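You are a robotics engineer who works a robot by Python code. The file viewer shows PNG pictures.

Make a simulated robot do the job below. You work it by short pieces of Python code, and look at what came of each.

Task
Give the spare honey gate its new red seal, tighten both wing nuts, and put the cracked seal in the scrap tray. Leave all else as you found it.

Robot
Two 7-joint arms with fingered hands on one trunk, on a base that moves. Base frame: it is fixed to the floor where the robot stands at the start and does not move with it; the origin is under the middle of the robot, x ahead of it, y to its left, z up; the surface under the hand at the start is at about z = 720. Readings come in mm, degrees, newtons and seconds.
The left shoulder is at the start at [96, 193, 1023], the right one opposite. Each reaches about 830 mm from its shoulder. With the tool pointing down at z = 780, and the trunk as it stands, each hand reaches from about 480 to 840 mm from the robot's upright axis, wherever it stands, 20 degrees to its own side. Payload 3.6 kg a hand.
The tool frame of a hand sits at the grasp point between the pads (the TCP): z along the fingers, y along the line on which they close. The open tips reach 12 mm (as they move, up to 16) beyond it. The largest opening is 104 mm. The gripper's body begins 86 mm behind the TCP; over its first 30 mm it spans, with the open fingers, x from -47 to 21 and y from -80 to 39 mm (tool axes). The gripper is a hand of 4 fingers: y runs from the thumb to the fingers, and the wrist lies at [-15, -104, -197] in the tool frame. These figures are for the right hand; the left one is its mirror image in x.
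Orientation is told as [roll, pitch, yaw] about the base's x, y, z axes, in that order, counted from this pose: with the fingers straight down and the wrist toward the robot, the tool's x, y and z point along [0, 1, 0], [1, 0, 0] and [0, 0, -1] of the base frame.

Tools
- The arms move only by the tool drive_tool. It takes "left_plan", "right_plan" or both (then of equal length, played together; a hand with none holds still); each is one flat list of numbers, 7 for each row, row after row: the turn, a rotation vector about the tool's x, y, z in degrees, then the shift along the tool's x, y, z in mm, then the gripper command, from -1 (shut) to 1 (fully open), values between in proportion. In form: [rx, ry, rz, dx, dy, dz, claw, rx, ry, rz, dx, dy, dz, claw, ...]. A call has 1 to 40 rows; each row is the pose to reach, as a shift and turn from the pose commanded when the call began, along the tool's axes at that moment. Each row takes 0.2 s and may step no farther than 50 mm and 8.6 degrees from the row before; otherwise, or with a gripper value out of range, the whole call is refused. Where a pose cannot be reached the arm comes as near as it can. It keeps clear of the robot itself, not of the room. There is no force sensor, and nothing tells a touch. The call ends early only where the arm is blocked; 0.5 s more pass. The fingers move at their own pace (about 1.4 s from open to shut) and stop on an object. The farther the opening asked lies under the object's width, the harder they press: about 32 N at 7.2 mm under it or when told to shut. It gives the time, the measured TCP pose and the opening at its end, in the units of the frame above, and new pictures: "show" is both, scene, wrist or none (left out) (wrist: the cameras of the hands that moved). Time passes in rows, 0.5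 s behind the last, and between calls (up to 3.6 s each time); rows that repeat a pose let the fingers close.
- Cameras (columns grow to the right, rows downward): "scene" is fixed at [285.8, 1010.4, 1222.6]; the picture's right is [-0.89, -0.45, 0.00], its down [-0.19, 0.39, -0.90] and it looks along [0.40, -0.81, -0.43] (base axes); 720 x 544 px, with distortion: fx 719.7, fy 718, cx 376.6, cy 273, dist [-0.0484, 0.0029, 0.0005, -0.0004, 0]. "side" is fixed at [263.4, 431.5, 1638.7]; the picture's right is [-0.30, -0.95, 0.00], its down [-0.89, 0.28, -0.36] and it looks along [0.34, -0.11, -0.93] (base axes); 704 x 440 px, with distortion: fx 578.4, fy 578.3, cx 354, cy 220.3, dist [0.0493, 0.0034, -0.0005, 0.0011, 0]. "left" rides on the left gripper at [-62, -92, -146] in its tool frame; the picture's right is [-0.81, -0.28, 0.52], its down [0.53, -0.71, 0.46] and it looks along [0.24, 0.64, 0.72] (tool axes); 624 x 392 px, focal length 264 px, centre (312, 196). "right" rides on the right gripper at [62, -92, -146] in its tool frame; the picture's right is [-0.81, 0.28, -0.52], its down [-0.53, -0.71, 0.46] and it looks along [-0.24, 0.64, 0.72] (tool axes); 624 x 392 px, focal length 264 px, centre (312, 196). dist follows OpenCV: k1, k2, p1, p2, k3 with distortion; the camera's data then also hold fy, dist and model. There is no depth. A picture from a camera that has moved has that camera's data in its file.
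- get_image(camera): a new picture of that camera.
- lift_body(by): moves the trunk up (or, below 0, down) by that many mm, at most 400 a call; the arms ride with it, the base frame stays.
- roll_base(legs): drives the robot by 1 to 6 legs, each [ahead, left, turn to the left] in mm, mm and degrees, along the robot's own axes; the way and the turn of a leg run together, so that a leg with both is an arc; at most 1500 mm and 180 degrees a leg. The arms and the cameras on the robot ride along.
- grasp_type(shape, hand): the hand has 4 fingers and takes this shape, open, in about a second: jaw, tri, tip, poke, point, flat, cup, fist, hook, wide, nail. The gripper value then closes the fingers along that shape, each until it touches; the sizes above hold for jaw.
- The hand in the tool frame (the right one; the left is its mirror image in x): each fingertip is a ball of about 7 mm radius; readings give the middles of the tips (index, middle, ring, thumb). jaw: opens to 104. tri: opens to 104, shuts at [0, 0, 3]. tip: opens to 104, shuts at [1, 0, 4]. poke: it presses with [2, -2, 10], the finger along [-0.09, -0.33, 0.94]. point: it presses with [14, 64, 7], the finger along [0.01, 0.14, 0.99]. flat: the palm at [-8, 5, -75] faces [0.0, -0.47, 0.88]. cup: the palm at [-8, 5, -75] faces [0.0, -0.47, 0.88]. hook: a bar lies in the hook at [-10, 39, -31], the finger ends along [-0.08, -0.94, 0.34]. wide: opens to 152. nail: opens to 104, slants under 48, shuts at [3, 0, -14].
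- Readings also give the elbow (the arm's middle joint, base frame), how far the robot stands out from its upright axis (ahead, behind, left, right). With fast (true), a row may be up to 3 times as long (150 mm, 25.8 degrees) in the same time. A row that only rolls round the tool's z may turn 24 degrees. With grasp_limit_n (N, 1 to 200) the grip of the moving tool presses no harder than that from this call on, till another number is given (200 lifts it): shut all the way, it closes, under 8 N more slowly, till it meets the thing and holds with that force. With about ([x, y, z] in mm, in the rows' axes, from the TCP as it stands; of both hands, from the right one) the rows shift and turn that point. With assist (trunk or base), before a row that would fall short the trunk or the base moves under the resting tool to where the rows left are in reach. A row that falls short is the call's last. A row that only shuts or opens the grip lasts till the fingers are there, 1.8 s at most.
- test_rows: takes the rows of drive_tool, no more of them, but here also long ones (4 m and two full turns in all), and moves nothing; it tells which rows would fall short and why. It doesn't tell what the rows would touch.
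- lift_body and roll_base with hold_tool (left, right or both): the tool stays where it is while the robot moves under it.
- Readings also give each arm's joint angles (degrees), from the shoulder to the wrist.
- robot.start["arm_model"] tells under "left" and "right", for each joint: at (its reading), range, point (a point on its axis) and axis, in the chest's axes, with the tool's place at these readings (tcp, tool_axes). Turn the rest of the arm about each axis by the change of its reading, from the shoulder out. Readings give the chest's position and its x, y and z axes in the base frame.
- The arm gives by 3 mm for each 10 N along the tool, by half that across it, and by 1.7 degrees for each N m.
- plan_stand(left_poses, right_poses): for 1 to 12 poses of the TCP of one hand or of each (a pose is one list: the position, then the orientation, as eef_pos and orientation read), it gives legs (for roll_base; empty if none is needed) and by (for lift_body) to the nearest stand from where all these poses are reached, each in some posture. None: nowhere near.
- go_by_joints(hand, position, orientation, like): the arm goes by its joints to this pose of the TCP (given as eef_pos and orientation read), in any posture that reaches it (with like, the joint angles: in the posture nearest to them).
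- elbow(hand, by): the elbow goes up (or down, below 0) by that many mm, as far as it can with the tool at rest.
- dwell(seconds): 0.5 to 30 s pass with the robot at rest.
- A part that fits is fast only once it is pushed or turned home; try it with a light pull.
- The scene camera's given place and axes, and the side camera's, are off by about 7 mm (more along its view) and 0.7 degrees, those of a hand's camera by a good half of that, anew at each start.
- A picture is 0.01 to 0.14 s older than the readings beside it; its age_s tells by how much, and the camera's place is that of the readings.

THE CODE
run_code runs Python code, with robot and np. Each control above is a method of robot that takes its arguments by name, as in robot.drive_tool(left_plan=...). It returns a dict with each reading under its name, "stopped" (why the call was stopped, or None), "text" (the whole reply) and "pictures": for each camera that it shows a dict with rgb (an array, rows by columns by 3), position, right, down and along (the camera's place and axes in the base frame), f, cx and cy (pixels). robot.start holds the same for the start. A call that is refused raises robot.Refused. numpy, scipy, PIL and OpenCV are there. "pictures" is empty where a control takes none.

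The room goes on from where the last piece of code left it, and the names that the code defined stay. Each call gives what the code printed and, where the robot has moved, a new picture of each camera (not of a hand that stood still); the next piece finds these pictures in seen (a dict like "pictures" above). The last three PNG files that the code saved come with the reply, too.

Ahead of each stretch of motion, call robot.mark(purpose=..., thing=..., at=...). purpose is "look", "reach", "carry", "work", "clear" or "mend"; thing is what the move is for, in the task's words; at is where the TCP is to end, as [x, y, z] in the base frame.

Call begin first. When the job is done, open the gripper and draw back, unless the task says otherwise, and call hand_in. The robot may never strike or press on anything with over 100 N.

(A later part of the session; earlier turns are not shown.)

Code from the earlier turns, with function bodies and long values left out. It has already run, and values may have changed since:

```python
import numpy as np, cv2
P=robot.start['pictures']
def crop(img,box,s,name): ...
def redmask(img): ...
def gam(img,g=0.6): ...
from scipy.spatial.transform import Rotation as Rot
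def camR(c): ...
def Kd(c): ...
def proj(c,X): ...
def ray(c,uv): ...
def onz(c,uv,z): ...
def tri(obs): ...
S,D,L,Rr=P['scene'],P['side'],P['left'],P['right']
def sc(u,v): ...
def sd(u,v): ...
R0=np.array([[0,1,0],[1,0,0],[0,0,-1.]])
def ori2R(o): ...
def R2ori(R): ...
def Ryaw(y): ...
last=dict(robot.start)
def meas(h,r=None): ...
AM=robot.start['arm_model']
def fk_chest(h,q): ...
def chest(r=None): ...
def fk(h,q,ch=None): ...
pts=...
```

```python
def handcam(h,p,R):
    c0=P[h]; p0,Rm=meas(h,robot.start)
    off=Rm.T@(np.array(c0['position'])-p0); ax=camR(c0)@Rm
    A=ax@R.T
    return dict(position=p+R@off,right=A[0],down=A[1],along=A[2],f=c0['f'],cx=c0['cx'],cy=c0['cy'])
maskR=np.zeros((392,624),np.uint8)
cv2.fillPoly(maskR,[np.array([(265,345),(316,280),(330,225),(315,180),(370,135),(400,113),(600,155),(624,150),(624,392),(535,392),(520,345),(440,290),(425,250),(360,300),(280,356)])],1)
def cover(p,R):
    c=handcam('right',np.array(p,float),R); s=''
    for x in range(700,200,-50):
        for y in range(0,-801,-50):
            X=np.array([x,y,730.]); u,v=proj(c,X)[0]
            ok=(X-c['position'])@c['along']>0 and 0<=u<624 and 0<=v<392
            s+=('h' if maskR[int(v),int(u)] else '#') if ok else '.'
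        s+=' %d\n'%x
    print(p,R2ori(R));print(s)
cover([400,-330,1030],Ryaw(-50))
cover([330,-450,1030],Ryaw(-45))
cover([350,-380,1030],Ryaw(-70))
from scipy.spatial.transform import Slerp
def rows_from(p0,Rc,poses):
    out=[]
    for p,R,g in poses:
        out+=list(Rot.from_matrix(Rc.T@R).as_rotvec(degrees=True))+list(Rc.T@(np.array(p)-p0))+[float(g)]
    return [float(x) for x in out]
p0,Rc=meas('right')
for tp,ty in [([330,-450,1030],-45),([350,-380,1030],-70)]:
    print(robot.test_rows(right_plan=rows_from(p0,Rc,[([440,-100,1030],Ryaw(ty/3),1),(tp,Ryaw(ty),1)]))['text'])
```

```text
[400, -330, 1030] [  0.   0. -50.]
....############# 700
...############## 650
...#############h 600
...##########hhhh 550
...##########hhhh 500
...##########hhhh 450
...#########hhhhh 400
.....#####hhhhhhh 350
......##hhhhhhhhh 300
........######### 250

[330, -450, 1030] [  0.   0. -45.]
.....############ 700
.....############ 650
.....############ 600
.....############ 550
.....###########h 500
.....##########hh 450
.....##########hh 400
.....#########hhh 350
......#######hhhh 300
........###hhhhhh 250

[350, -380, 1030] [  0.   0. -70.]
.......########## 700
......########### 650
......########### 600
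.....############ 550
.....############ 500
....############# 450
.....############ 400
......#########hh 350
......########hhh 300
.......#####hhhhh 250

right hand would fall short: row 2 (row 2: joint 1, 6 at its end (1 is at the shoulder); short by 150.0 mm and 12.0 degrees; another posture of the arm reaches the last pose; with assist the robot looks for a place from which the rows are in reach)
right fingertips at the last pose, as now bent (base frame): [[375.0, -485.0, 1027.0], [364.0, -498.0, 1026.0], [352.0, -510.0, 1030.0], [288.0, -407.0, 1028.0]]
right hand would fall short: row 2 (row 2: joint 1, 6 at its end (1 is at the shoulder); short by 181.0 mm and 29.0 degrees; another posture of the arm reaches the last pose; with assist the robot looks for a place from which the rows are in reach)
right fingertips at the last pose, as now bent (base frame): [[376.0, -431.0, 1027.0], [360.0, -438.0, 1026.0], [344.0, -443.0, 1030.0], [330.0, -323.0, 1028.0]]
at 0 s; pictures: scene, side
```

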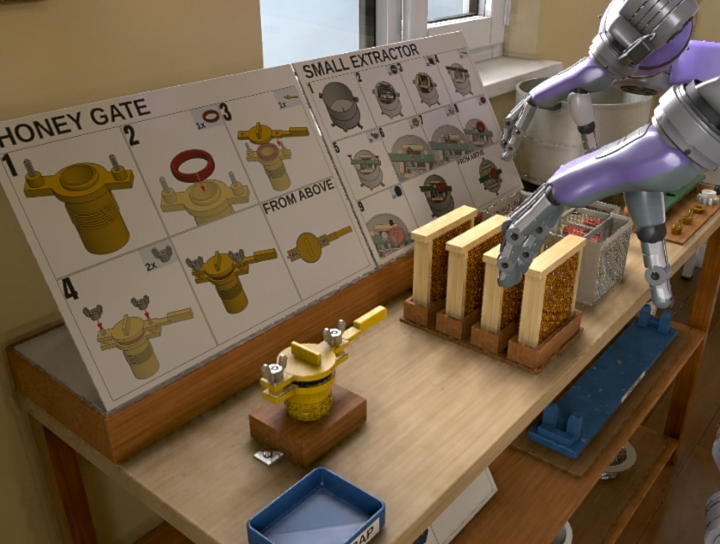

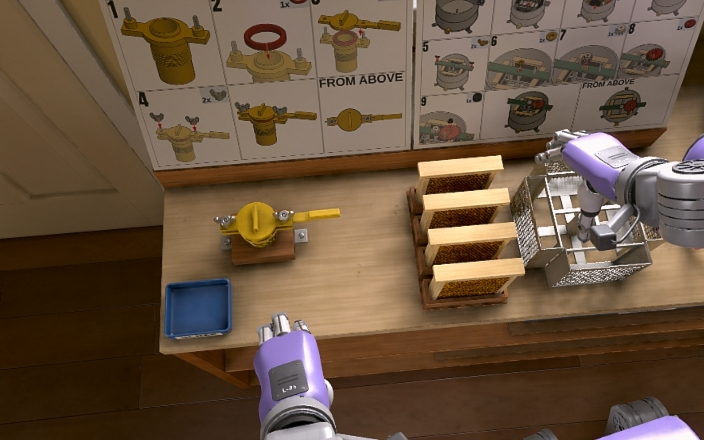

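```python
def Rty(yaw,tilt):  # tilt>0: fingers lean forward (along tool y)
    return Ryaw(yaw)@Rot.from_rotvec([-np.radians(tilt),0,0]).as_matrix()
print(Rty(0,20)[:,2])
for tp,ty,tl in [([480,-300,1010],-50,0),([480,-300,1010],-50,15),([450,-350,1010],-60,15),([450,-400,1010],-60,10),([420,-400,1010],-70,15),([480,-250,1010],-70,15),([430,-450,1010],-55,15)]:
    t=robot.test_rows(right_plan=rows_from(p0,Rc,[([500,-60,1000],Rty(ty/3,tl/2),1),(tp,Rty(ty,tl),1)]))['text']
    print(tp,ty,tl,t.split('\n')[0])
cover([450,-400,1010],Rty(-60,10))
cover([480,-300,1010],Rty(-50,15))
```

```text
[ 0.3  0.  -0.9]
[480, -300, 1010] -50 0 every row is in reach
[480, -300, 1010] -50 15 every row is in reach
[450, -350, 1010] -60 15 right hand would fall short: row 2 (row 2: joint 1, 6 at its end (1 is at the shoulder); short by 72.0 mm and 10.0 degrees; another posture of the arm reaches the last pose; with assist the robot looks for a place from which the rows are in reach)
[450, -400, 1010] -60 10 right hand would fall short: row 2 (row 2: joint 1, 6 at its end (1 is at the shoulder); short by 38.0 mm and 5.0 degrees; another posture of the arm reaches the last pose; with assist the robot looks for a place from which the rows are in reach)
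[420, -400, 1010] -70 15 right hand would fall short: row 2 (row 2: joint 1, 6 at its end (1 is at the shoulder); short by 156.0 mm and 21.0 degrees; another posture of the arm reaches the last pose; with assist the robot looks for a place from which the rows are in reach)
[480, -250, 1010] -70 15 right hand would fall short: row 2 (row 2: joint 1, 6 at its end (1 is at the shoulder); short by 52.0 mm and 13.0 degrees; another posture of the arm reaches the last pose; with assist the robot looks for a place from which the rows are in reach)
[430, -450, 1010] -55 15 every row is in reach
[450, -400, 1010] [  0. -10. -60.]
......########### 700
......########### 650
......########### 600
......########### 550
......##########h 500
.......########hh 450
........#####hhhh 400
.........##hhhhhh 350
..........#####hh 300
...........###### 250

[480, -300, 1010] [  0. -15. -50.]
....############h 700
....############h 650
....###########hh 600
....##########hhh 550
.....#######hhhhh 500
......###hhhhhhhh 450
........########h 400
.........######## 350
...........###### 300
............##### 250
at 0 s; pictures: scene, side
```

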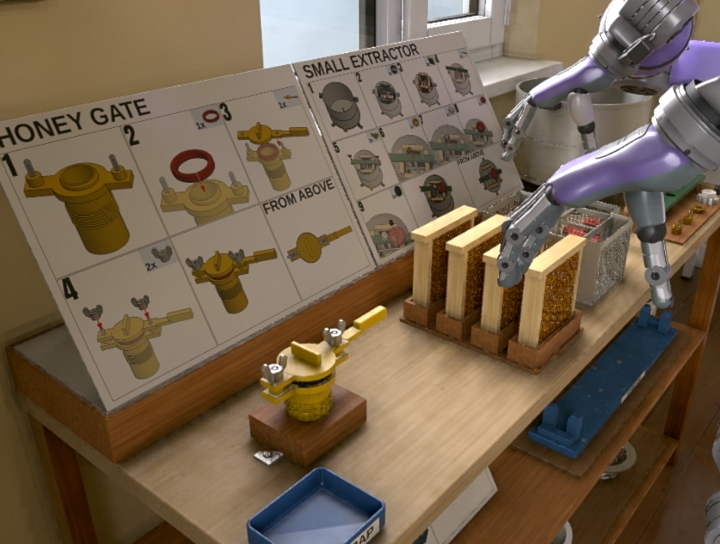

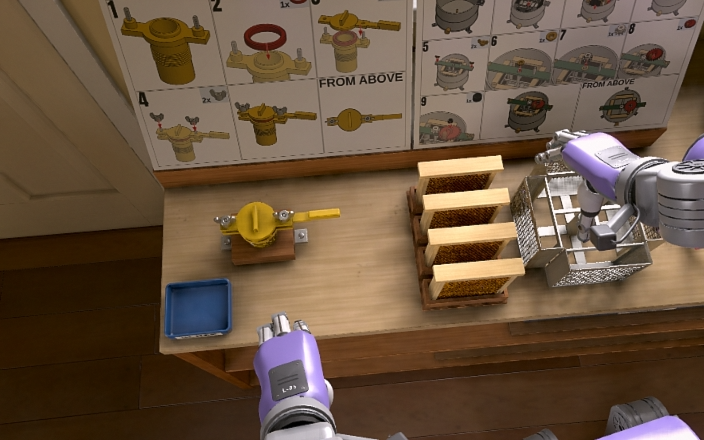

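```python
for tp,ty,tl in [([430,-450,1010],-35,0),([400,-480,1010],-35,0),([420,-420,1010],-45,-10),([380,-520,1010],-30,0)]:
    t=robot.test_rows(right_plan=rows_from(p0,Rc,[([500,-60,1000],Rty(ty/3,tl/2),1),([490,-280,1010],Rty(ty*2/3,tl),1),(tp,Rty(ty,tl),1)]))['text']
    print(tp,ty,tl,t.split('\n')[0]); cover(tp,Rty(ty,tl))
```

```text
[430, -450, 1010] -35 0 every row is in reach
[430, -450, 1010] [  0.   0. -35.]
.....###########h 700
.....#########hhh 650
.....##########hh 600
.....##########hh 550
.....#########hhh 500
.....########hhhh 450
.....#######hhhh# 400
........###h##### 350
...........###### 300
..............### 250

[400, -480, 1010] -35 0 every row is in reach
[400, -480, 1010] [  0.   0. -35.]
.....############ 700
.....###########h 650
.....##########hh 600
.....##########hh 550
......#########hh 500
......########hhh 450
......########hhh 400
.......#####hhh## 350
..........####### 300
.............#### 250

[420, -420, 1010] -45 -10 every row is in reach
[420, -420, 1010] [  0.  10. -45.]
....############# 700
....############# 650
....###########hh 600
....#########hhhh 550
....#########hhhh 500
....#########hhhh 450
....########hhhhh 400
.....######hhhhhh 350
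.......##hhhhh### 300
.........######## 250

[380, -520, 1010] -30 0 every row is in reach
[380, -520, 1010] [  0.   0. -30.]
.....############ 700
.....###########h 650
......##########h 600
......##########h 550
......##########h 500
......#########hh 450
.......#######hhh 400
.......######hhh# 350
.........######## 300
.............#### 250
at 0 s; pictures: scene, side
```

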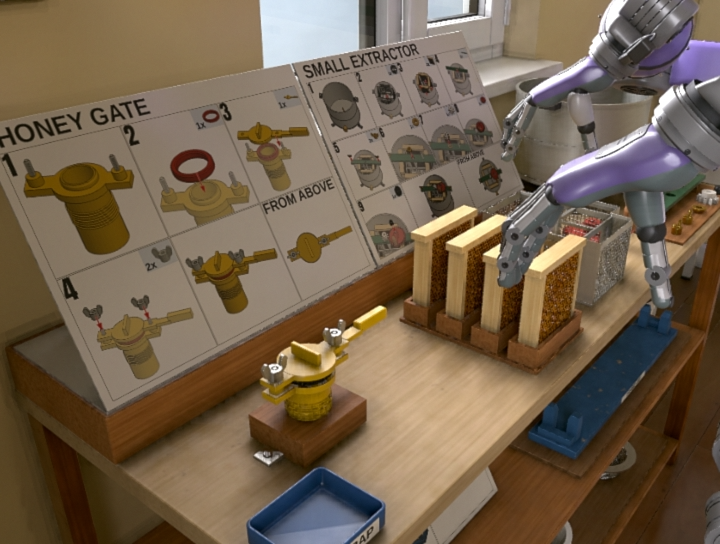

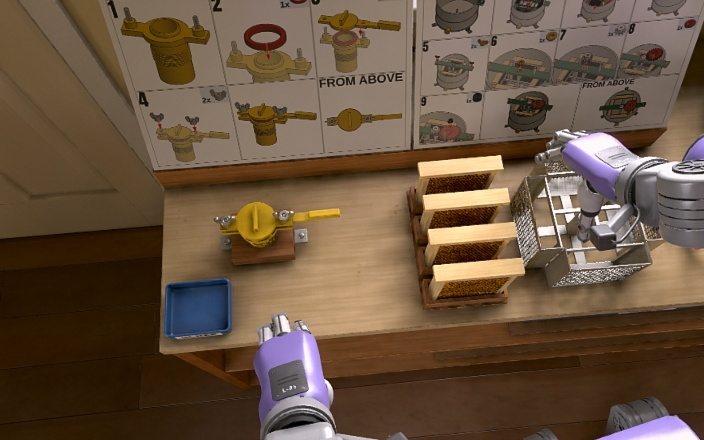

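```python
cmd={h:list(meas(h))+[1.0] for h in ['left','right']}
def path(h,wps,step=42,astep=7.5,ease=True,start=None,smooth=0,nmin=1):
    """wps: list of (p,R,g); returns poses along it, rounded at the corners"""
    s=start or cmd[h]
    W=[(np.array(s[0],float),s[1],s[2])]+[(np.array(p,float),R,g) for p,R,g in wps]
    dense=[]; 
    for a,b in zip(W[:-1],W[1:]):
        rv=Rot.from_matrix(a[1].T@b[1]).as_rotvec()
        n=max(np.linalg.norm(b[0]-a[0])/step,np.degrees(np.linalg.norm(rv))/astep,0.05)
        m=max(1,int(round(n*40)))
        for i in range(m):
            t=i/m; dense.append((a[0]+(b[0]-a[0])*t,a[1]@Rot.from_rotvec(rv*t).as_matrix(),a[2]+(b[2]-a[2])*t))
    dense.append(W[-1]); N=len(dense)
    if smooth:
        Pp=np.array([d[0] for d in dense]); new=[]
        for i in range(N):
            k=int(min(smooth*40,i,N-1-i)); new.append((Pp[i-k:i+k+1].mean(0),dense[i][1],dense[i][2]))
        dense=new
    Ltot=(N-1)/40
    if ease and Ltot>1.2:
        n=max(nmin,int(np.ceil(Ltot+1.2))); w=np.ones(n); w[0]=0.5; w[-1]=0.35
        if n>4: w[-2]=0.75
        while Ltot/w.sum()>1.05: w=np.insert(w,len(w)//2,1)
    else: w=np.ones(max(nmin,int(np.ceil(Ltot-1e-6)),1))
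    u=np.cumsum(w)/w.sum()
    return [dense[int(round(x*(N-1)))] for x in u]
LOG=[]
def status(r):
    for h in ['left','right']:
        p,R=meas(h,r); e=p-cmd[h][0]; er=Rot.from_matrix(R@cmd[h][1].T).as_rotvec(degrees=True)
        print(h,p,np.array(r[h+'_orientation']),'open',r[h+'_opening'],'err',e,er,'q',r[h+'_joint angles'])
    print('t',r['time_s'],'stopped',r['stopped'],'chest',r['chest position'],'base',r['robot x, y, heading'])
def drive(left=None,right=None,quiet=False,**kw):
    global last
    a={}
    if left and right:
        n=max(len(left),len(right)); left=left+[left[-1]]*(n-len(left)); right=right+[right[-1]]*(n-len(right))
    for h,ps in [('left',left),('right',right)]:
        if ps: a[h+'_plan']=rows_from(cmd[h][0],cmd[h][1],ps)
    r=robot.drive_tool(**a,**kw); last=r; LOG.append(r)
    for h,ps in [('left',left),('right',right)]:
        if ps: cmd[h]=[np.array(ps[-1][0],float),ps[-1][1],ps[-1][2]]
    if r['stopped']: print('STOPPED',r['text'])
    if not quiet: status(r)
    return r
def test(h,ps):
    return robot.test_rows(**{h+'_plan':rows_from(cmd[h][0],cmd[h][1],ps)})['text'].split('\n')[0]
ps=path('right',[([495,-60,1000],Ryaw(-8),1),([470,-290,1010],Ryaw(-25),1),([420,-400,1010],Ryaw(-35),1)],smooth=1.5)
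print(len(ps),test('right',ps))
robot.mark(purpose='look',thing='new red seal',at=[420,-400,1010])
r=drive(right=ps)
```

```text
14 every row is in reach
left [353.8 462.1 954.6] [0.  0.1 0. ] open 103.8 err [0.  0.  0.1] [0. 0. 0.] q [5.9, 67.5, 77.2, 120.7, 86.8, -100.9, 8.9]
right [ 421.1 -397.7 1012.2] [  0.2  -0.1 -34.9] open 103.8 err [1.1 2.3 2.2] [ 0.1 -0.2  0.1] q [146.9, 85.8, -70.1, 123.5, -102.9, 109.1, -116.9]
t 3.2 stopped None chest [80.7, 0.0, 1033.4] base [1.0, -1.9, 0.1]
at 3 s; pictures: scene, right, side
```

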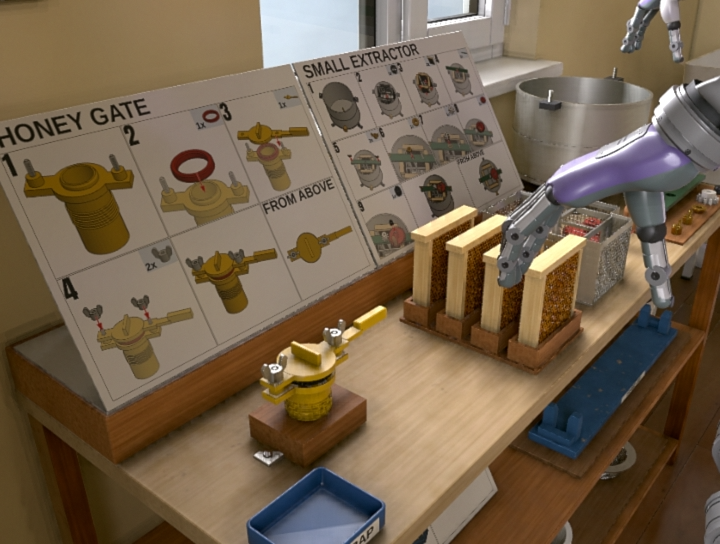

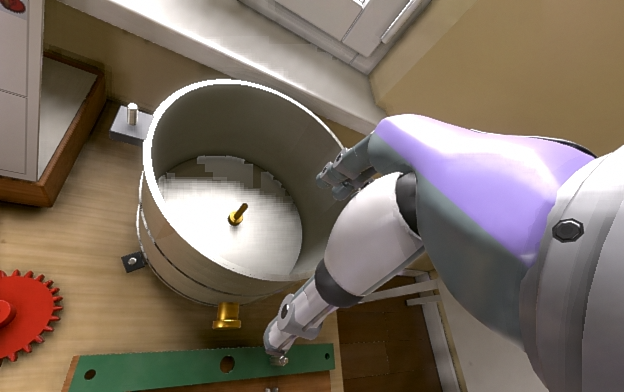

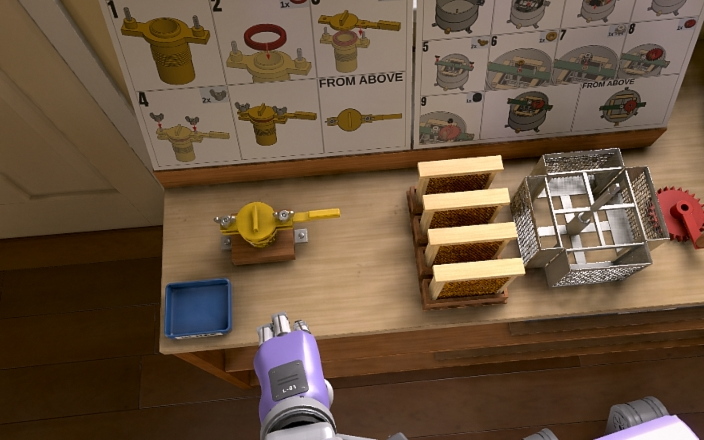

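```python
V1=dict(seen)
crop(gam(seen['right']['rgb'],0.7),(0,0,624,392),2,'a.png')
crop(gam(seen['scene']['rgb'],0.7),(560,0,720,300),4,'b.png')
crop(gam(seen['scene']['rgb'],0.6),(360,380,720,544),4,'c.png')
```

```text
at 3 s; pictures: a.png, b.png, c.png
```

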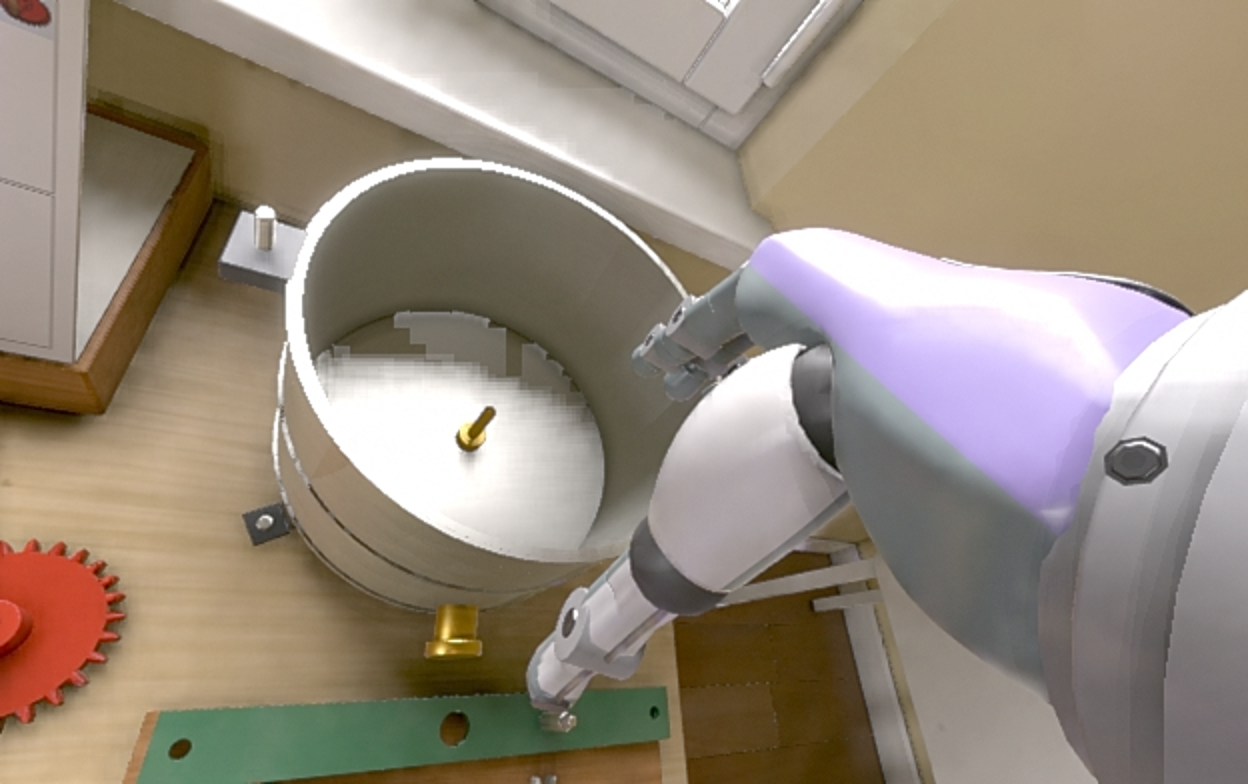

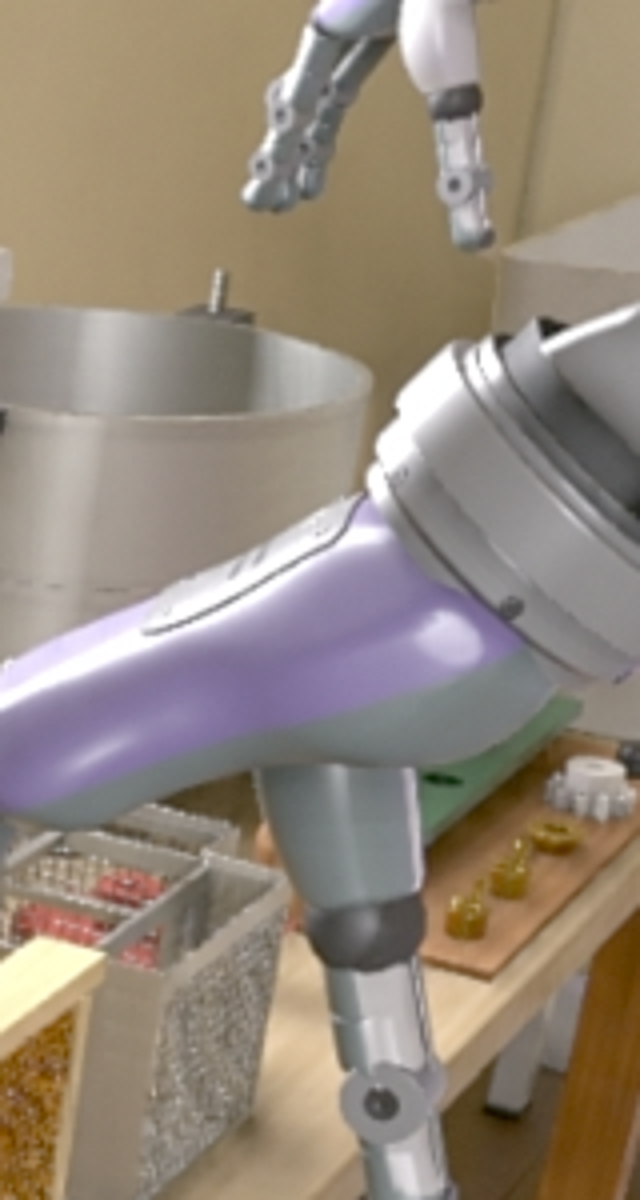

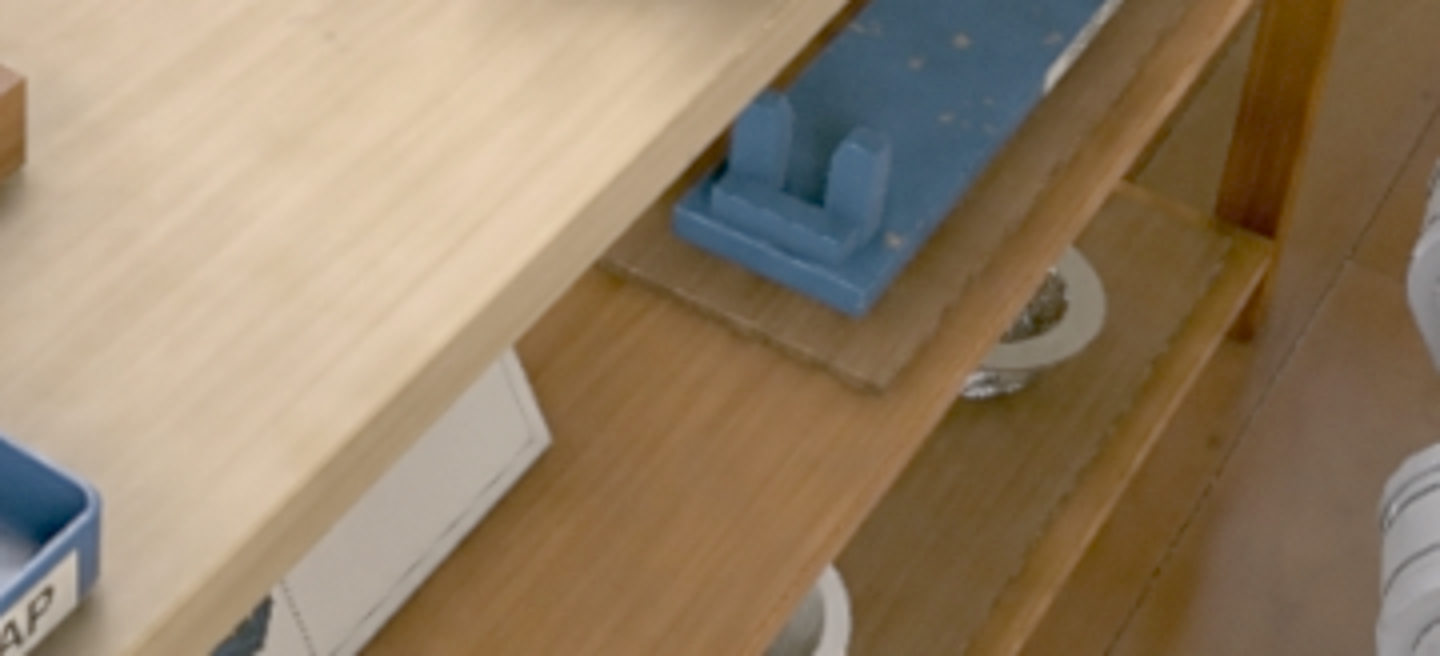

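```python
crop(gam(P['left']['rgb'],0.55),(0,0,624,392),2.2,'a.png')
crop(gam(seen['side']['rgb'],0.7),(490,120,704,340),5,'b.png')
crop(gam(seen['scene']['rgb'],0.6),(0,320,300,544),4,'c.png')
```

```text
at 3 s; pictures: a.png, b.png, c.png
```

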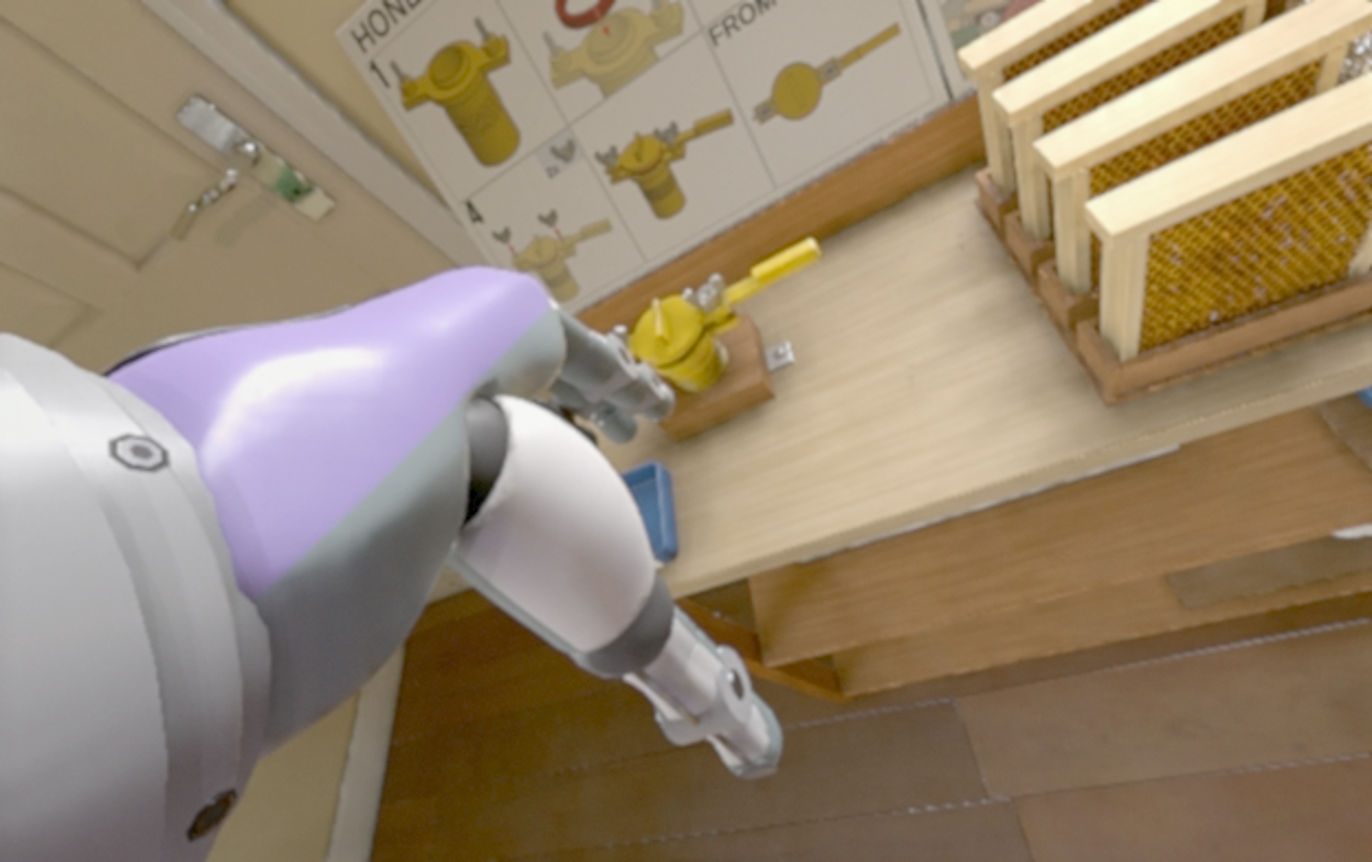

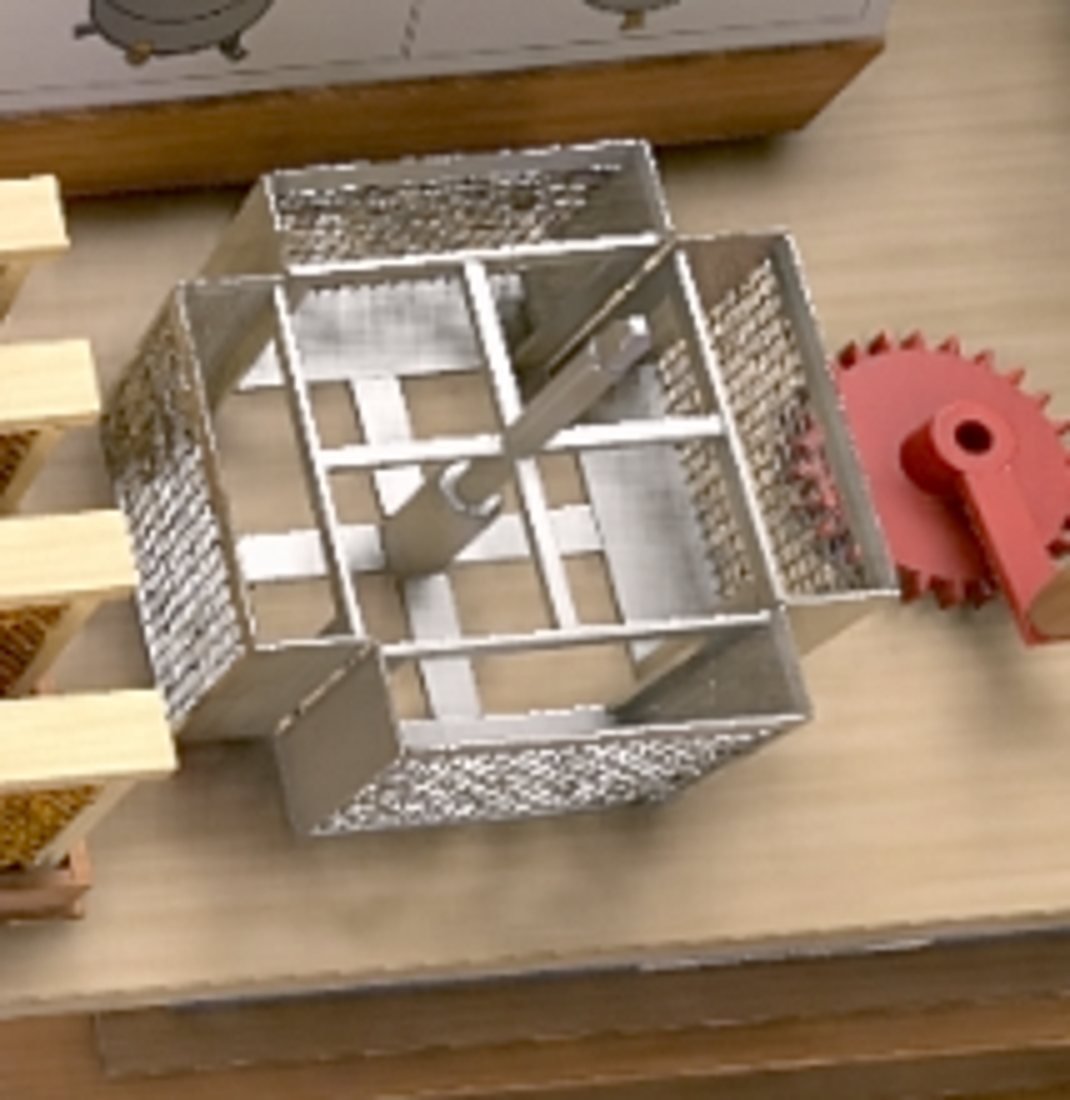

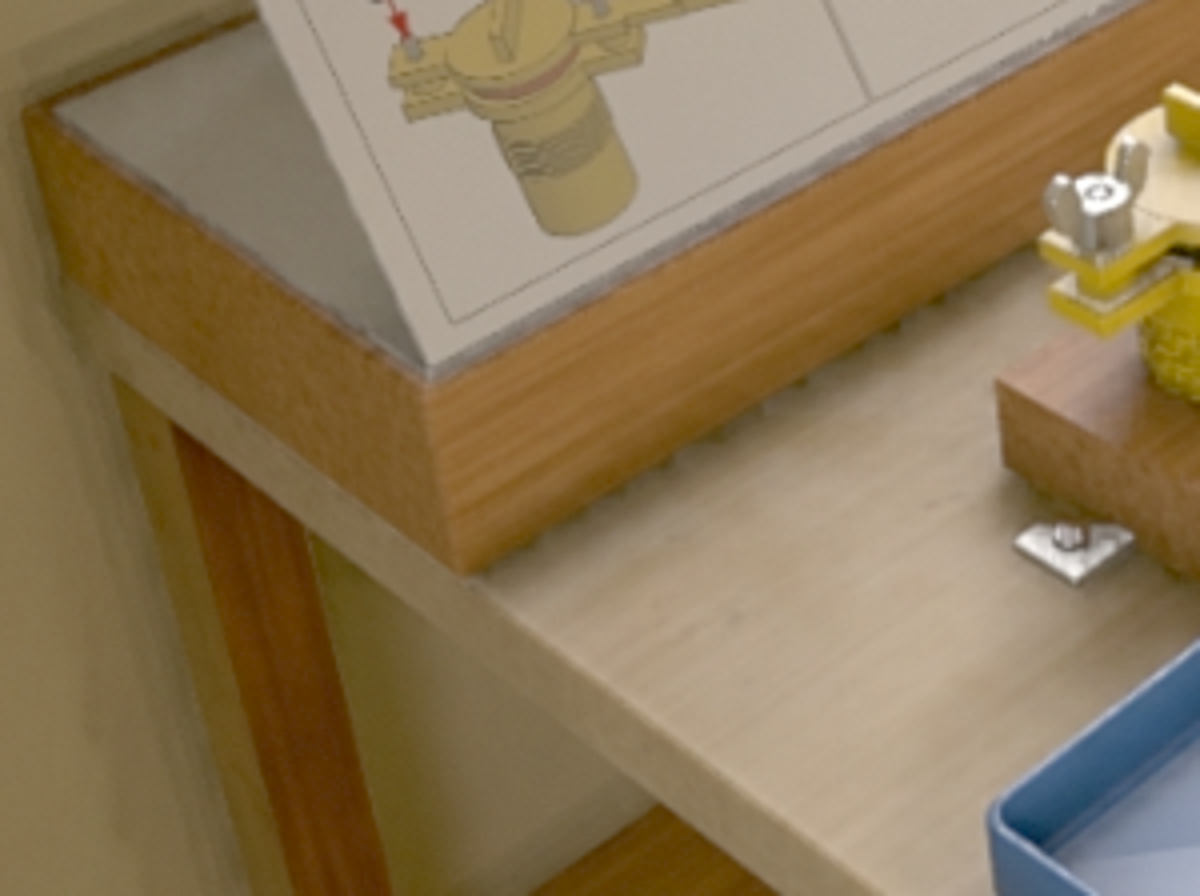

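```python
print(tri([(S,(580,477)),(D,(511,335))]), tri([(D,(226,371)),(L,(347,302))]), tri([(D,(436,359)),(L,(538,276))]))
def tabxy(a,b):  # a along the front edge to the right from the left corner, b into the bench
    return np.array([479,679.])+a*np.array([-0.216,-0.976])+b*np.array([0.976,-0.216])
maskL=maskR[:,::-1]
def cover2(p,R,z,ztop):
    c=handcam('left',np.array(p,float),R); s=''
    for b in range(450,-1,-75):
        for a in range(0,1351,75):
            X=np.array([*tabxy(a,b),z]); u,v=proj(c,X)[0]
            ok=(X-c['position'])@c['along']>0 and 0<=u<624 and 0<=v<392
            bc=(c['position'][:2]-tabxy(0,0))@np.array([0.976,-0.216])
            zz=c['position'][2]+(z-c['position'][2])*(0-bc)/(b-bc)
            s+=('h' if maskL[int(v),int(u)] else ('t' if zz>ztop else '#')) if ok else '.'
        s+=' %d\n'%b
    print(p,R2ori(R),c['position']);print(s)
for tp,ty,tl in [([260,500,680],-30,20),([270,480,650],-20,25),([250,450,700],-25,15)]:
    ps=path('left',[([290,500,880],Rty(ty/3,tl/3),1),(tp,Rty(ty,tl),1)],smooth=1.5)
    print(test('left',ps)); cover2(tp,Rty(ty,tl),450,690)
```

```text
(array([379.8,  56.9, 420.9]), [array([9.6, 3. ]), array([-3.3, -7.1])]) (array([468. , 630.1, 462.2]), [array([ 0.7, -1.5]), array([-0.3,  1.3])]) (array([391.6, 185.9, 167.8]), [array([-3.5, -1.3]), array([4.4, 0.6])])
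every row is in reach
[260, 500, 680] [  0. -20. -30.] [110.3 514.2 785.1]
hhhh############... 450
hhhh############... 375
hhh############.... 300
hhh###########..... 225
#hh###########..... 150
#h###########...... 75
############....... 0

every row is in reach
[270, 480, 650] [  0. -25. -20.] [112.  471.  742.8]
hhh###########..... 450
hh############..... 375
hh############..... 300
hh###########...... 225
hh##########....... 150
#h########......... 75
#########.......... 0

every row is in reach
[250, 450, 700] [  0. -15. -25.] [108.4 447.1 816.6]
hhhh###########.... 450
hhhh##########..... 375
hhhh##########..... 300
hhh###########..... 225
#hh##########...... 150
#hh##########...... 75
##h########........ 0
at 3 s; pictures: scene, side
```

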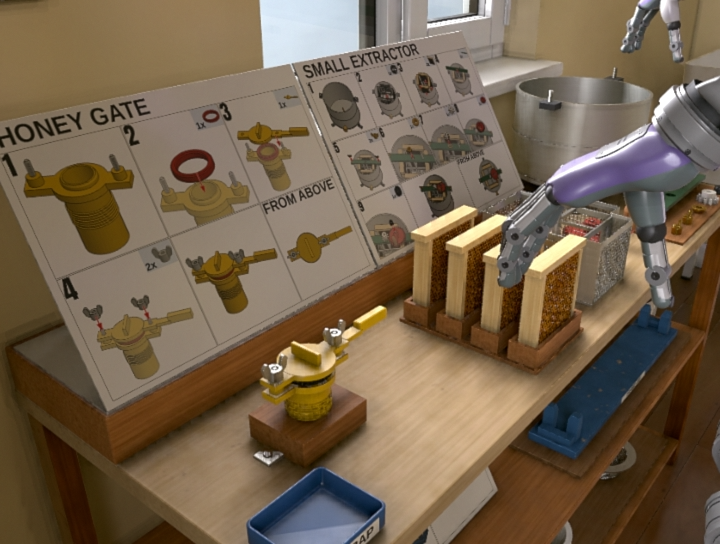

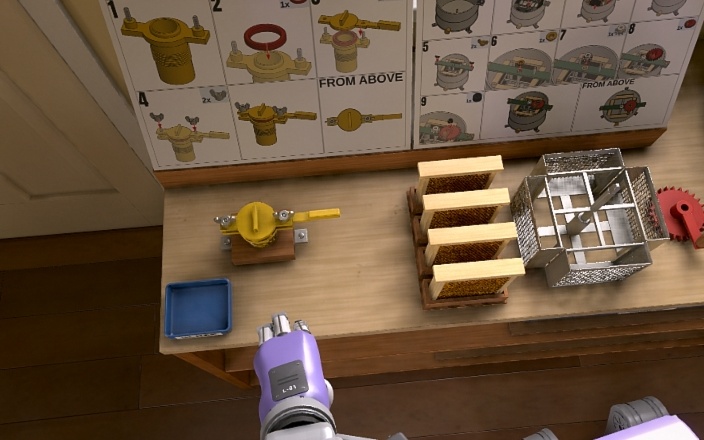

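```python
ps=path('left',[([295,500,870],Rty(-8,7),1),([265,510,700],Rty(-25,20),1)],smooth=1.5)
print(len(ps),test('left',ps))
robot.mark(purpose='look',thing='new red seal',at=[265,510,700])
r=drive(left=ps)
```

```text
8 every row is in reach
left [267.9 511.  697.5] [  0.1 -20.  -25.1] open 103.8 err [ 2.9  1.  -2.5] [ 0.1 -0.  -0.1] q [8.7, 25.8, 70.5, 97.9, 92.9, -92.0, -69.7]
right [ 421.3 -397.3 1012.1] [  0.1  -0.2 -34.9] open 103.8 err [1.3 2.7 2.1] [-0.  -0.2  0.1] q [146.9, 85.7, -70.2, 123.6, -103.0, 109.2, -116.8]
t 5.3 stopped None chest [80.8, 0.1, 1033.4] base [1.0, -1.9, 0.1]
at 5 s; pictures: scene, left, side
```

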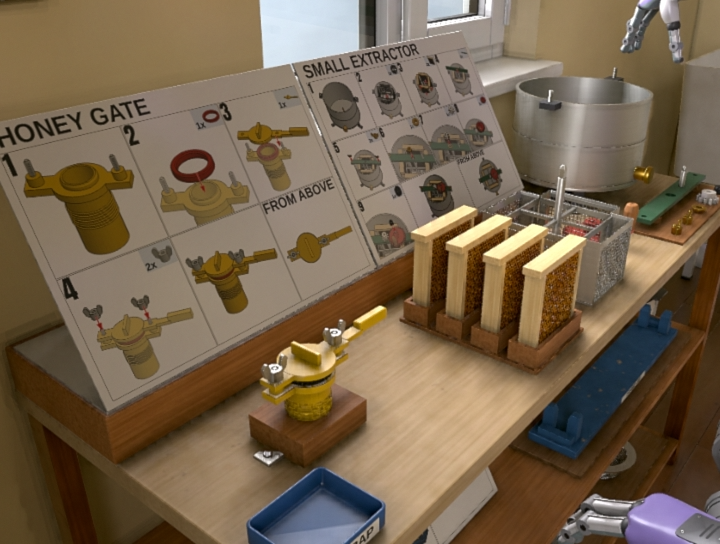

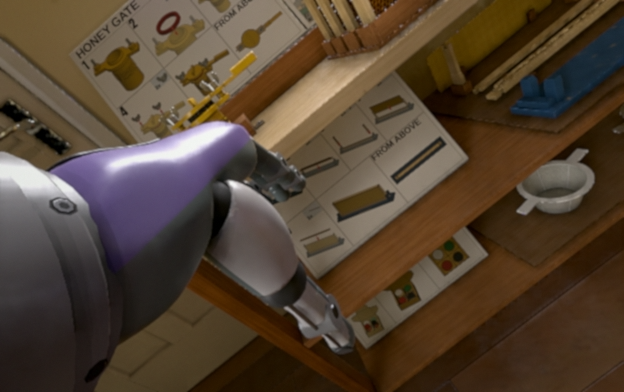

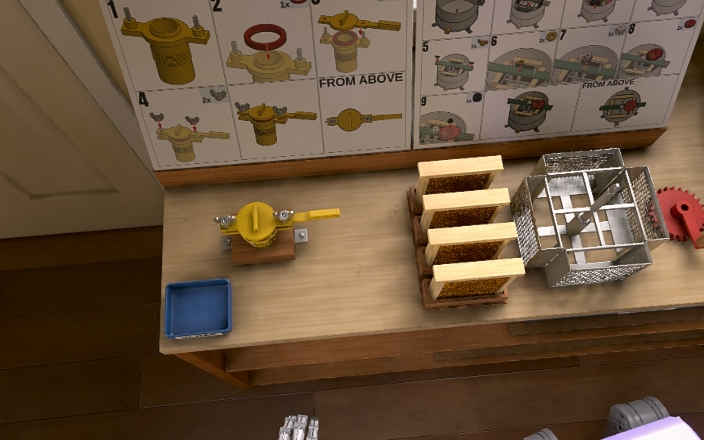

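```python
V2=dict(seen)
crop(gam(seen['left']['rgb'],0.55),(280,0,624,392),3,'a.png')
crop(gam(seen['scene']['rgb'],0.7),(560,130,720,290),7,'b.png')
crop(gam(seen['left']['rgb'],0.7),(130,20,330,170),6,'c.png')
```

```text
at 5 s; pictures: a.png, b.png, c.png
```

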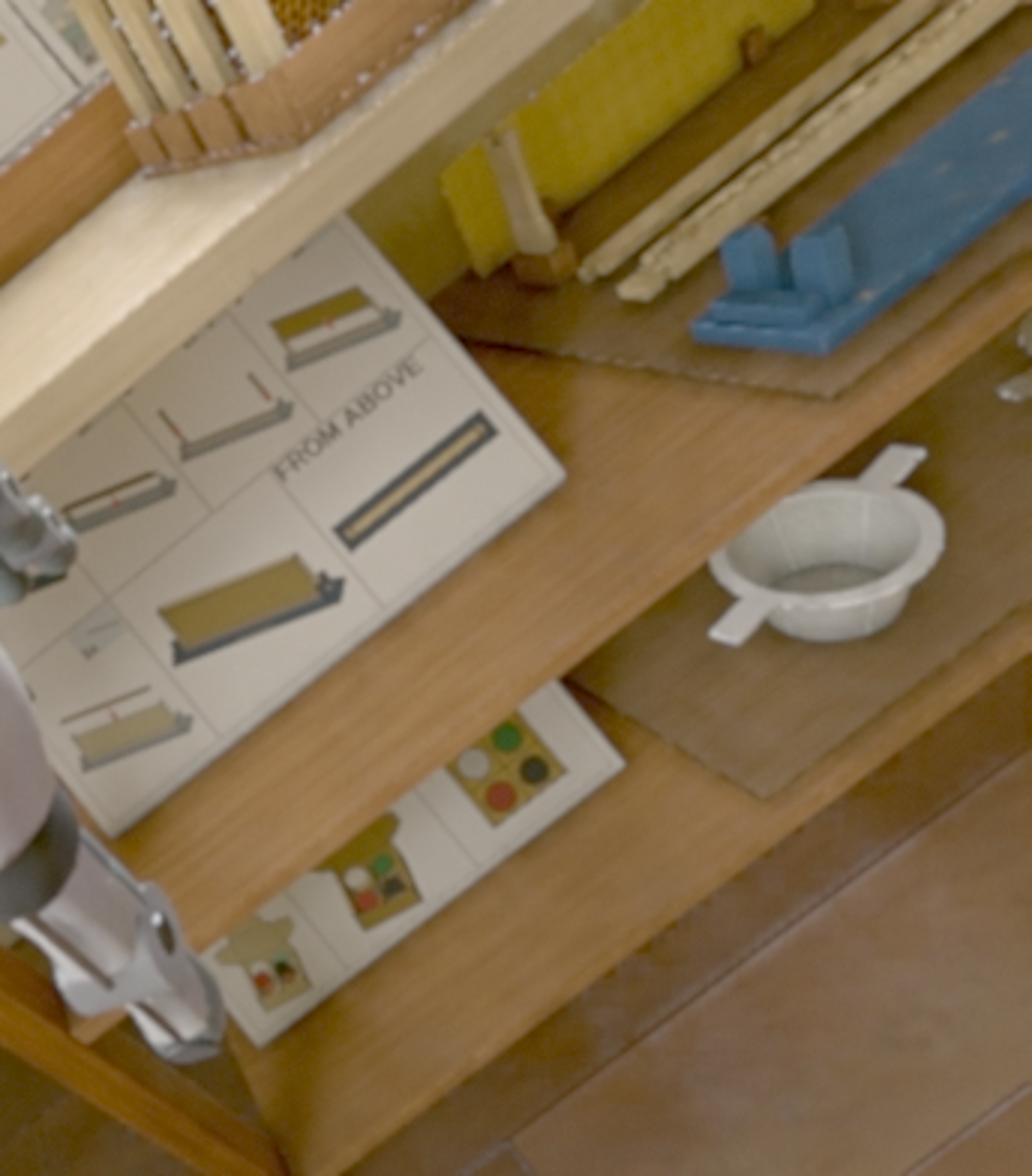

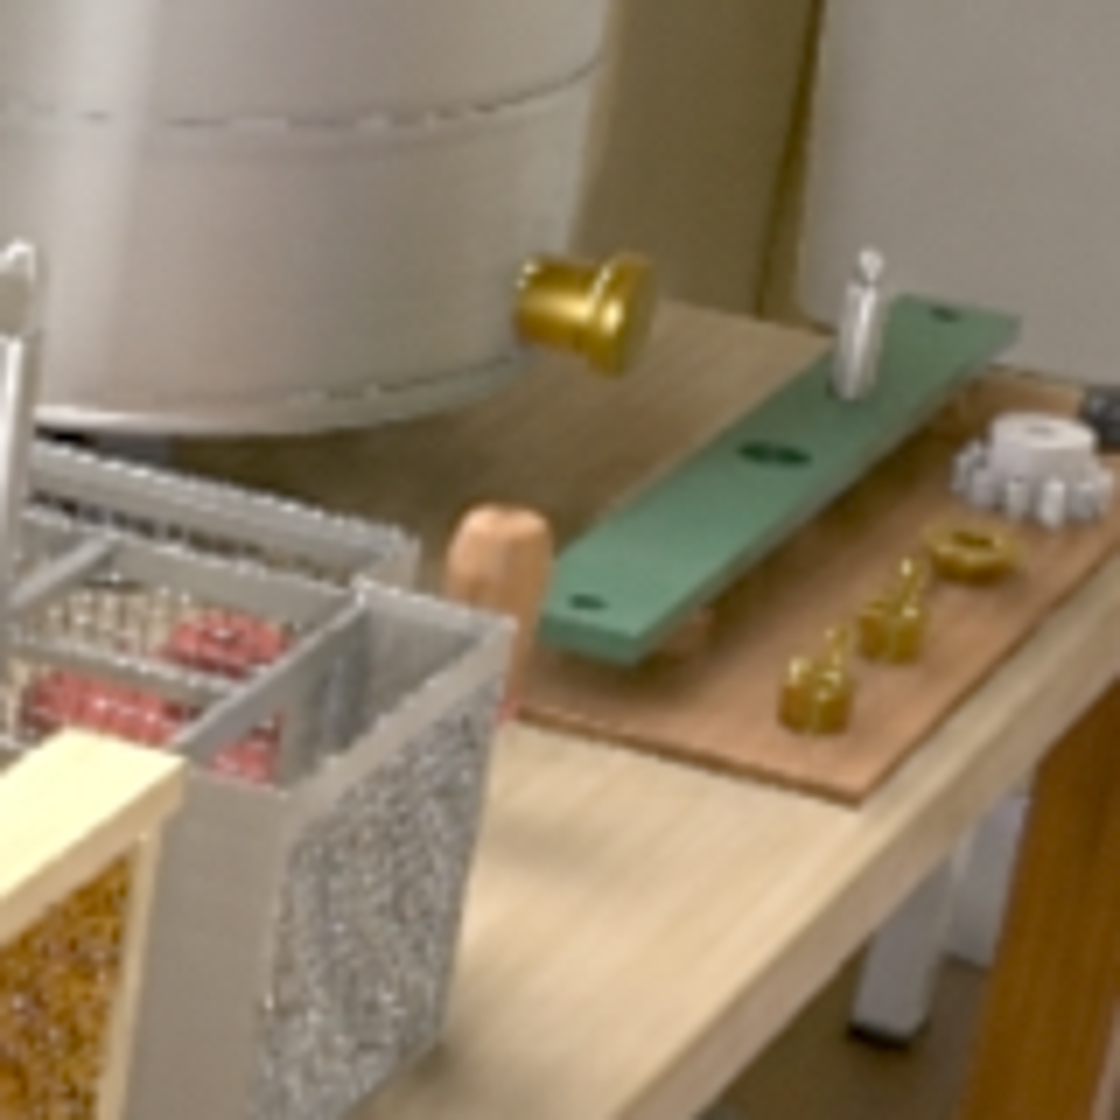

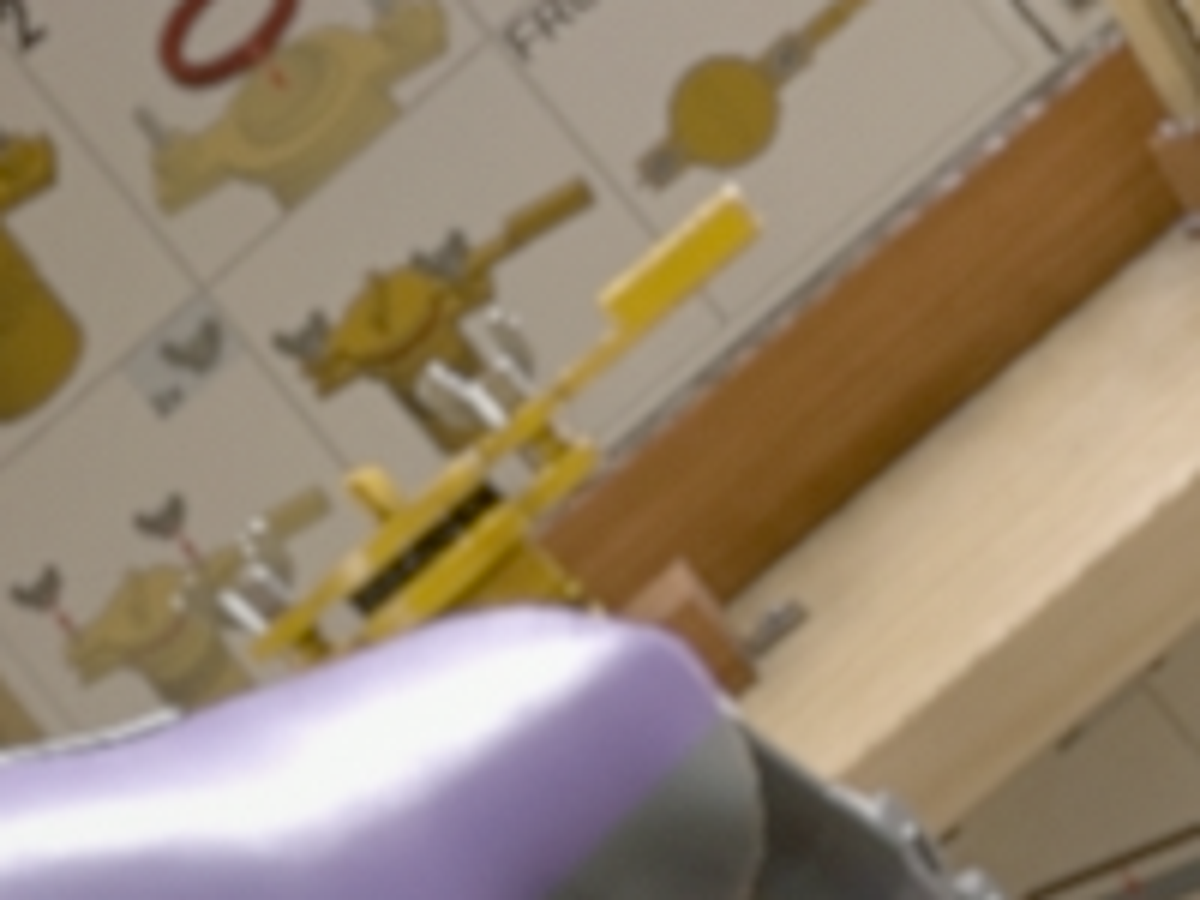

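```python
for w in [[([220,560,820],Rty(30,20),1),([150,600,900],Rty(90,25),1),([50,620,950],Rty(130,25),1),([-50,600,950],Rty(170,25),1)],
          [([250,560,820],Rty(30,20),1),([200,600,900],Rty(90,25),1),([120,620,950],Rty(130,25),1)]]:
    ps=path('left',w,smooth=1.5,astep=8)
    print(len(ps),test('left',ps))
for k,V in [('V0',P),('V1',V1),('V2',V2)]:
    for n,c in V.items():
        f=cv2.GaussianBlur(c['rgb'],(3,3),0).astype(float)+2
        m=(f[...,0]>35)&(f[...,0]/f[...,1]>2.0)&(f[...,1]/f[...,2]<1.35)
        nn,lab,st,cen=cv2.connectedComponentsWithStats(cv2.dilate(m.astype(np.uint8),np.ones((5,5))))
        print(k,n,[(int(a),int(b),int(s[4])) for (a,b),s in zip(cen[1:],st[1:]) if s[4]>30])
```

```text
26 left hand would fall short: row 12, 13, 14, 15, 16, 17, 18, 19, 20, 24 (row 12: joint 4 at its end (1 is at the shoulder); short by 5.0 mm and 3.0 degrees; another posture of the arm reaches the last pose; with assist the robot looks for a place from which the rows are in reach)
21 left hand would fall short: row 13, 14 (row 13: joint 4 at its end (1 is at the shoulder); short by 11.0 mm and 7.0 degrees; another posture of the arm reaches the last pose; with assist the robot looks for a place from which the rows are in reach)
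V0 scene [(482, 99, 35), (480, 125, 85), (194, 150, 40), (208, 158, 79), (197, 175, 60), (590, 221, 51), (573, 231, 174), (146, 314, 47), (99, 325, 59)]
V0 right [(395, 381, 376), (372, 381, 276)]
V0 left []
V0 side [(298, 1, 31), (690, 23, 103), (278, 27, 87), (360, 31, 35), (285, 37, 40), (275, 41, 47), (655, 52, 174), (194, 127, 35)]
V1 scene [(482, 99, 41), (208, 111, 50), (214, 118, 77), (480, 125, 100), (194, 150, 40), (206, 158, 153), (197, 175, 49), (574, 230, 160), (146, 314, 47), (99, 325, 54)]
V1 right [(16, 5, 229), (2, 274, 53), (35, 278, 48), (6, 303, 96), (58, 307, 45), (54, 316, 62), (2, 325, 42), (48, 327, 81), (38, 338, 101), (26, 347, 71), (10, 356, 87)]
V1 left []
V1 side [(690, 22, 99), (280, 30, 135), (360, 31, 36), (655, 53, 192), (681, 212, 2082)]
V2 scene [(482, 99, 36), (210, 115, 155), (480, 125, 92), (194, 150, 40), (180, 153, 38), (209, 157, 77), (492, 173, 61), (197, 176, 65), (591, 221, 46), (574, 230, 140), (146, 314, 47), (99, 325, 55)]
V2 right [(16, 5, 221), (1, 274, 39), (5, 303, 90), (57, 306, 55), (53, 317, 74), (3, 324, 60), (48, 328, 67), (38, 338, 90), (25, 347, 83), (9, 356, 107)]
V2 left [(175, 14, 74), (162, 19, 79)]
V2 side [(298, 1, 55), (690, 23, 103), (274, 25, 42), (266, 45, 45), (655, 53, 191), (631, 106, 62), (194, 127, 34), (681, 212, 2091)]
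at 5 s; pictures: scene, side
```

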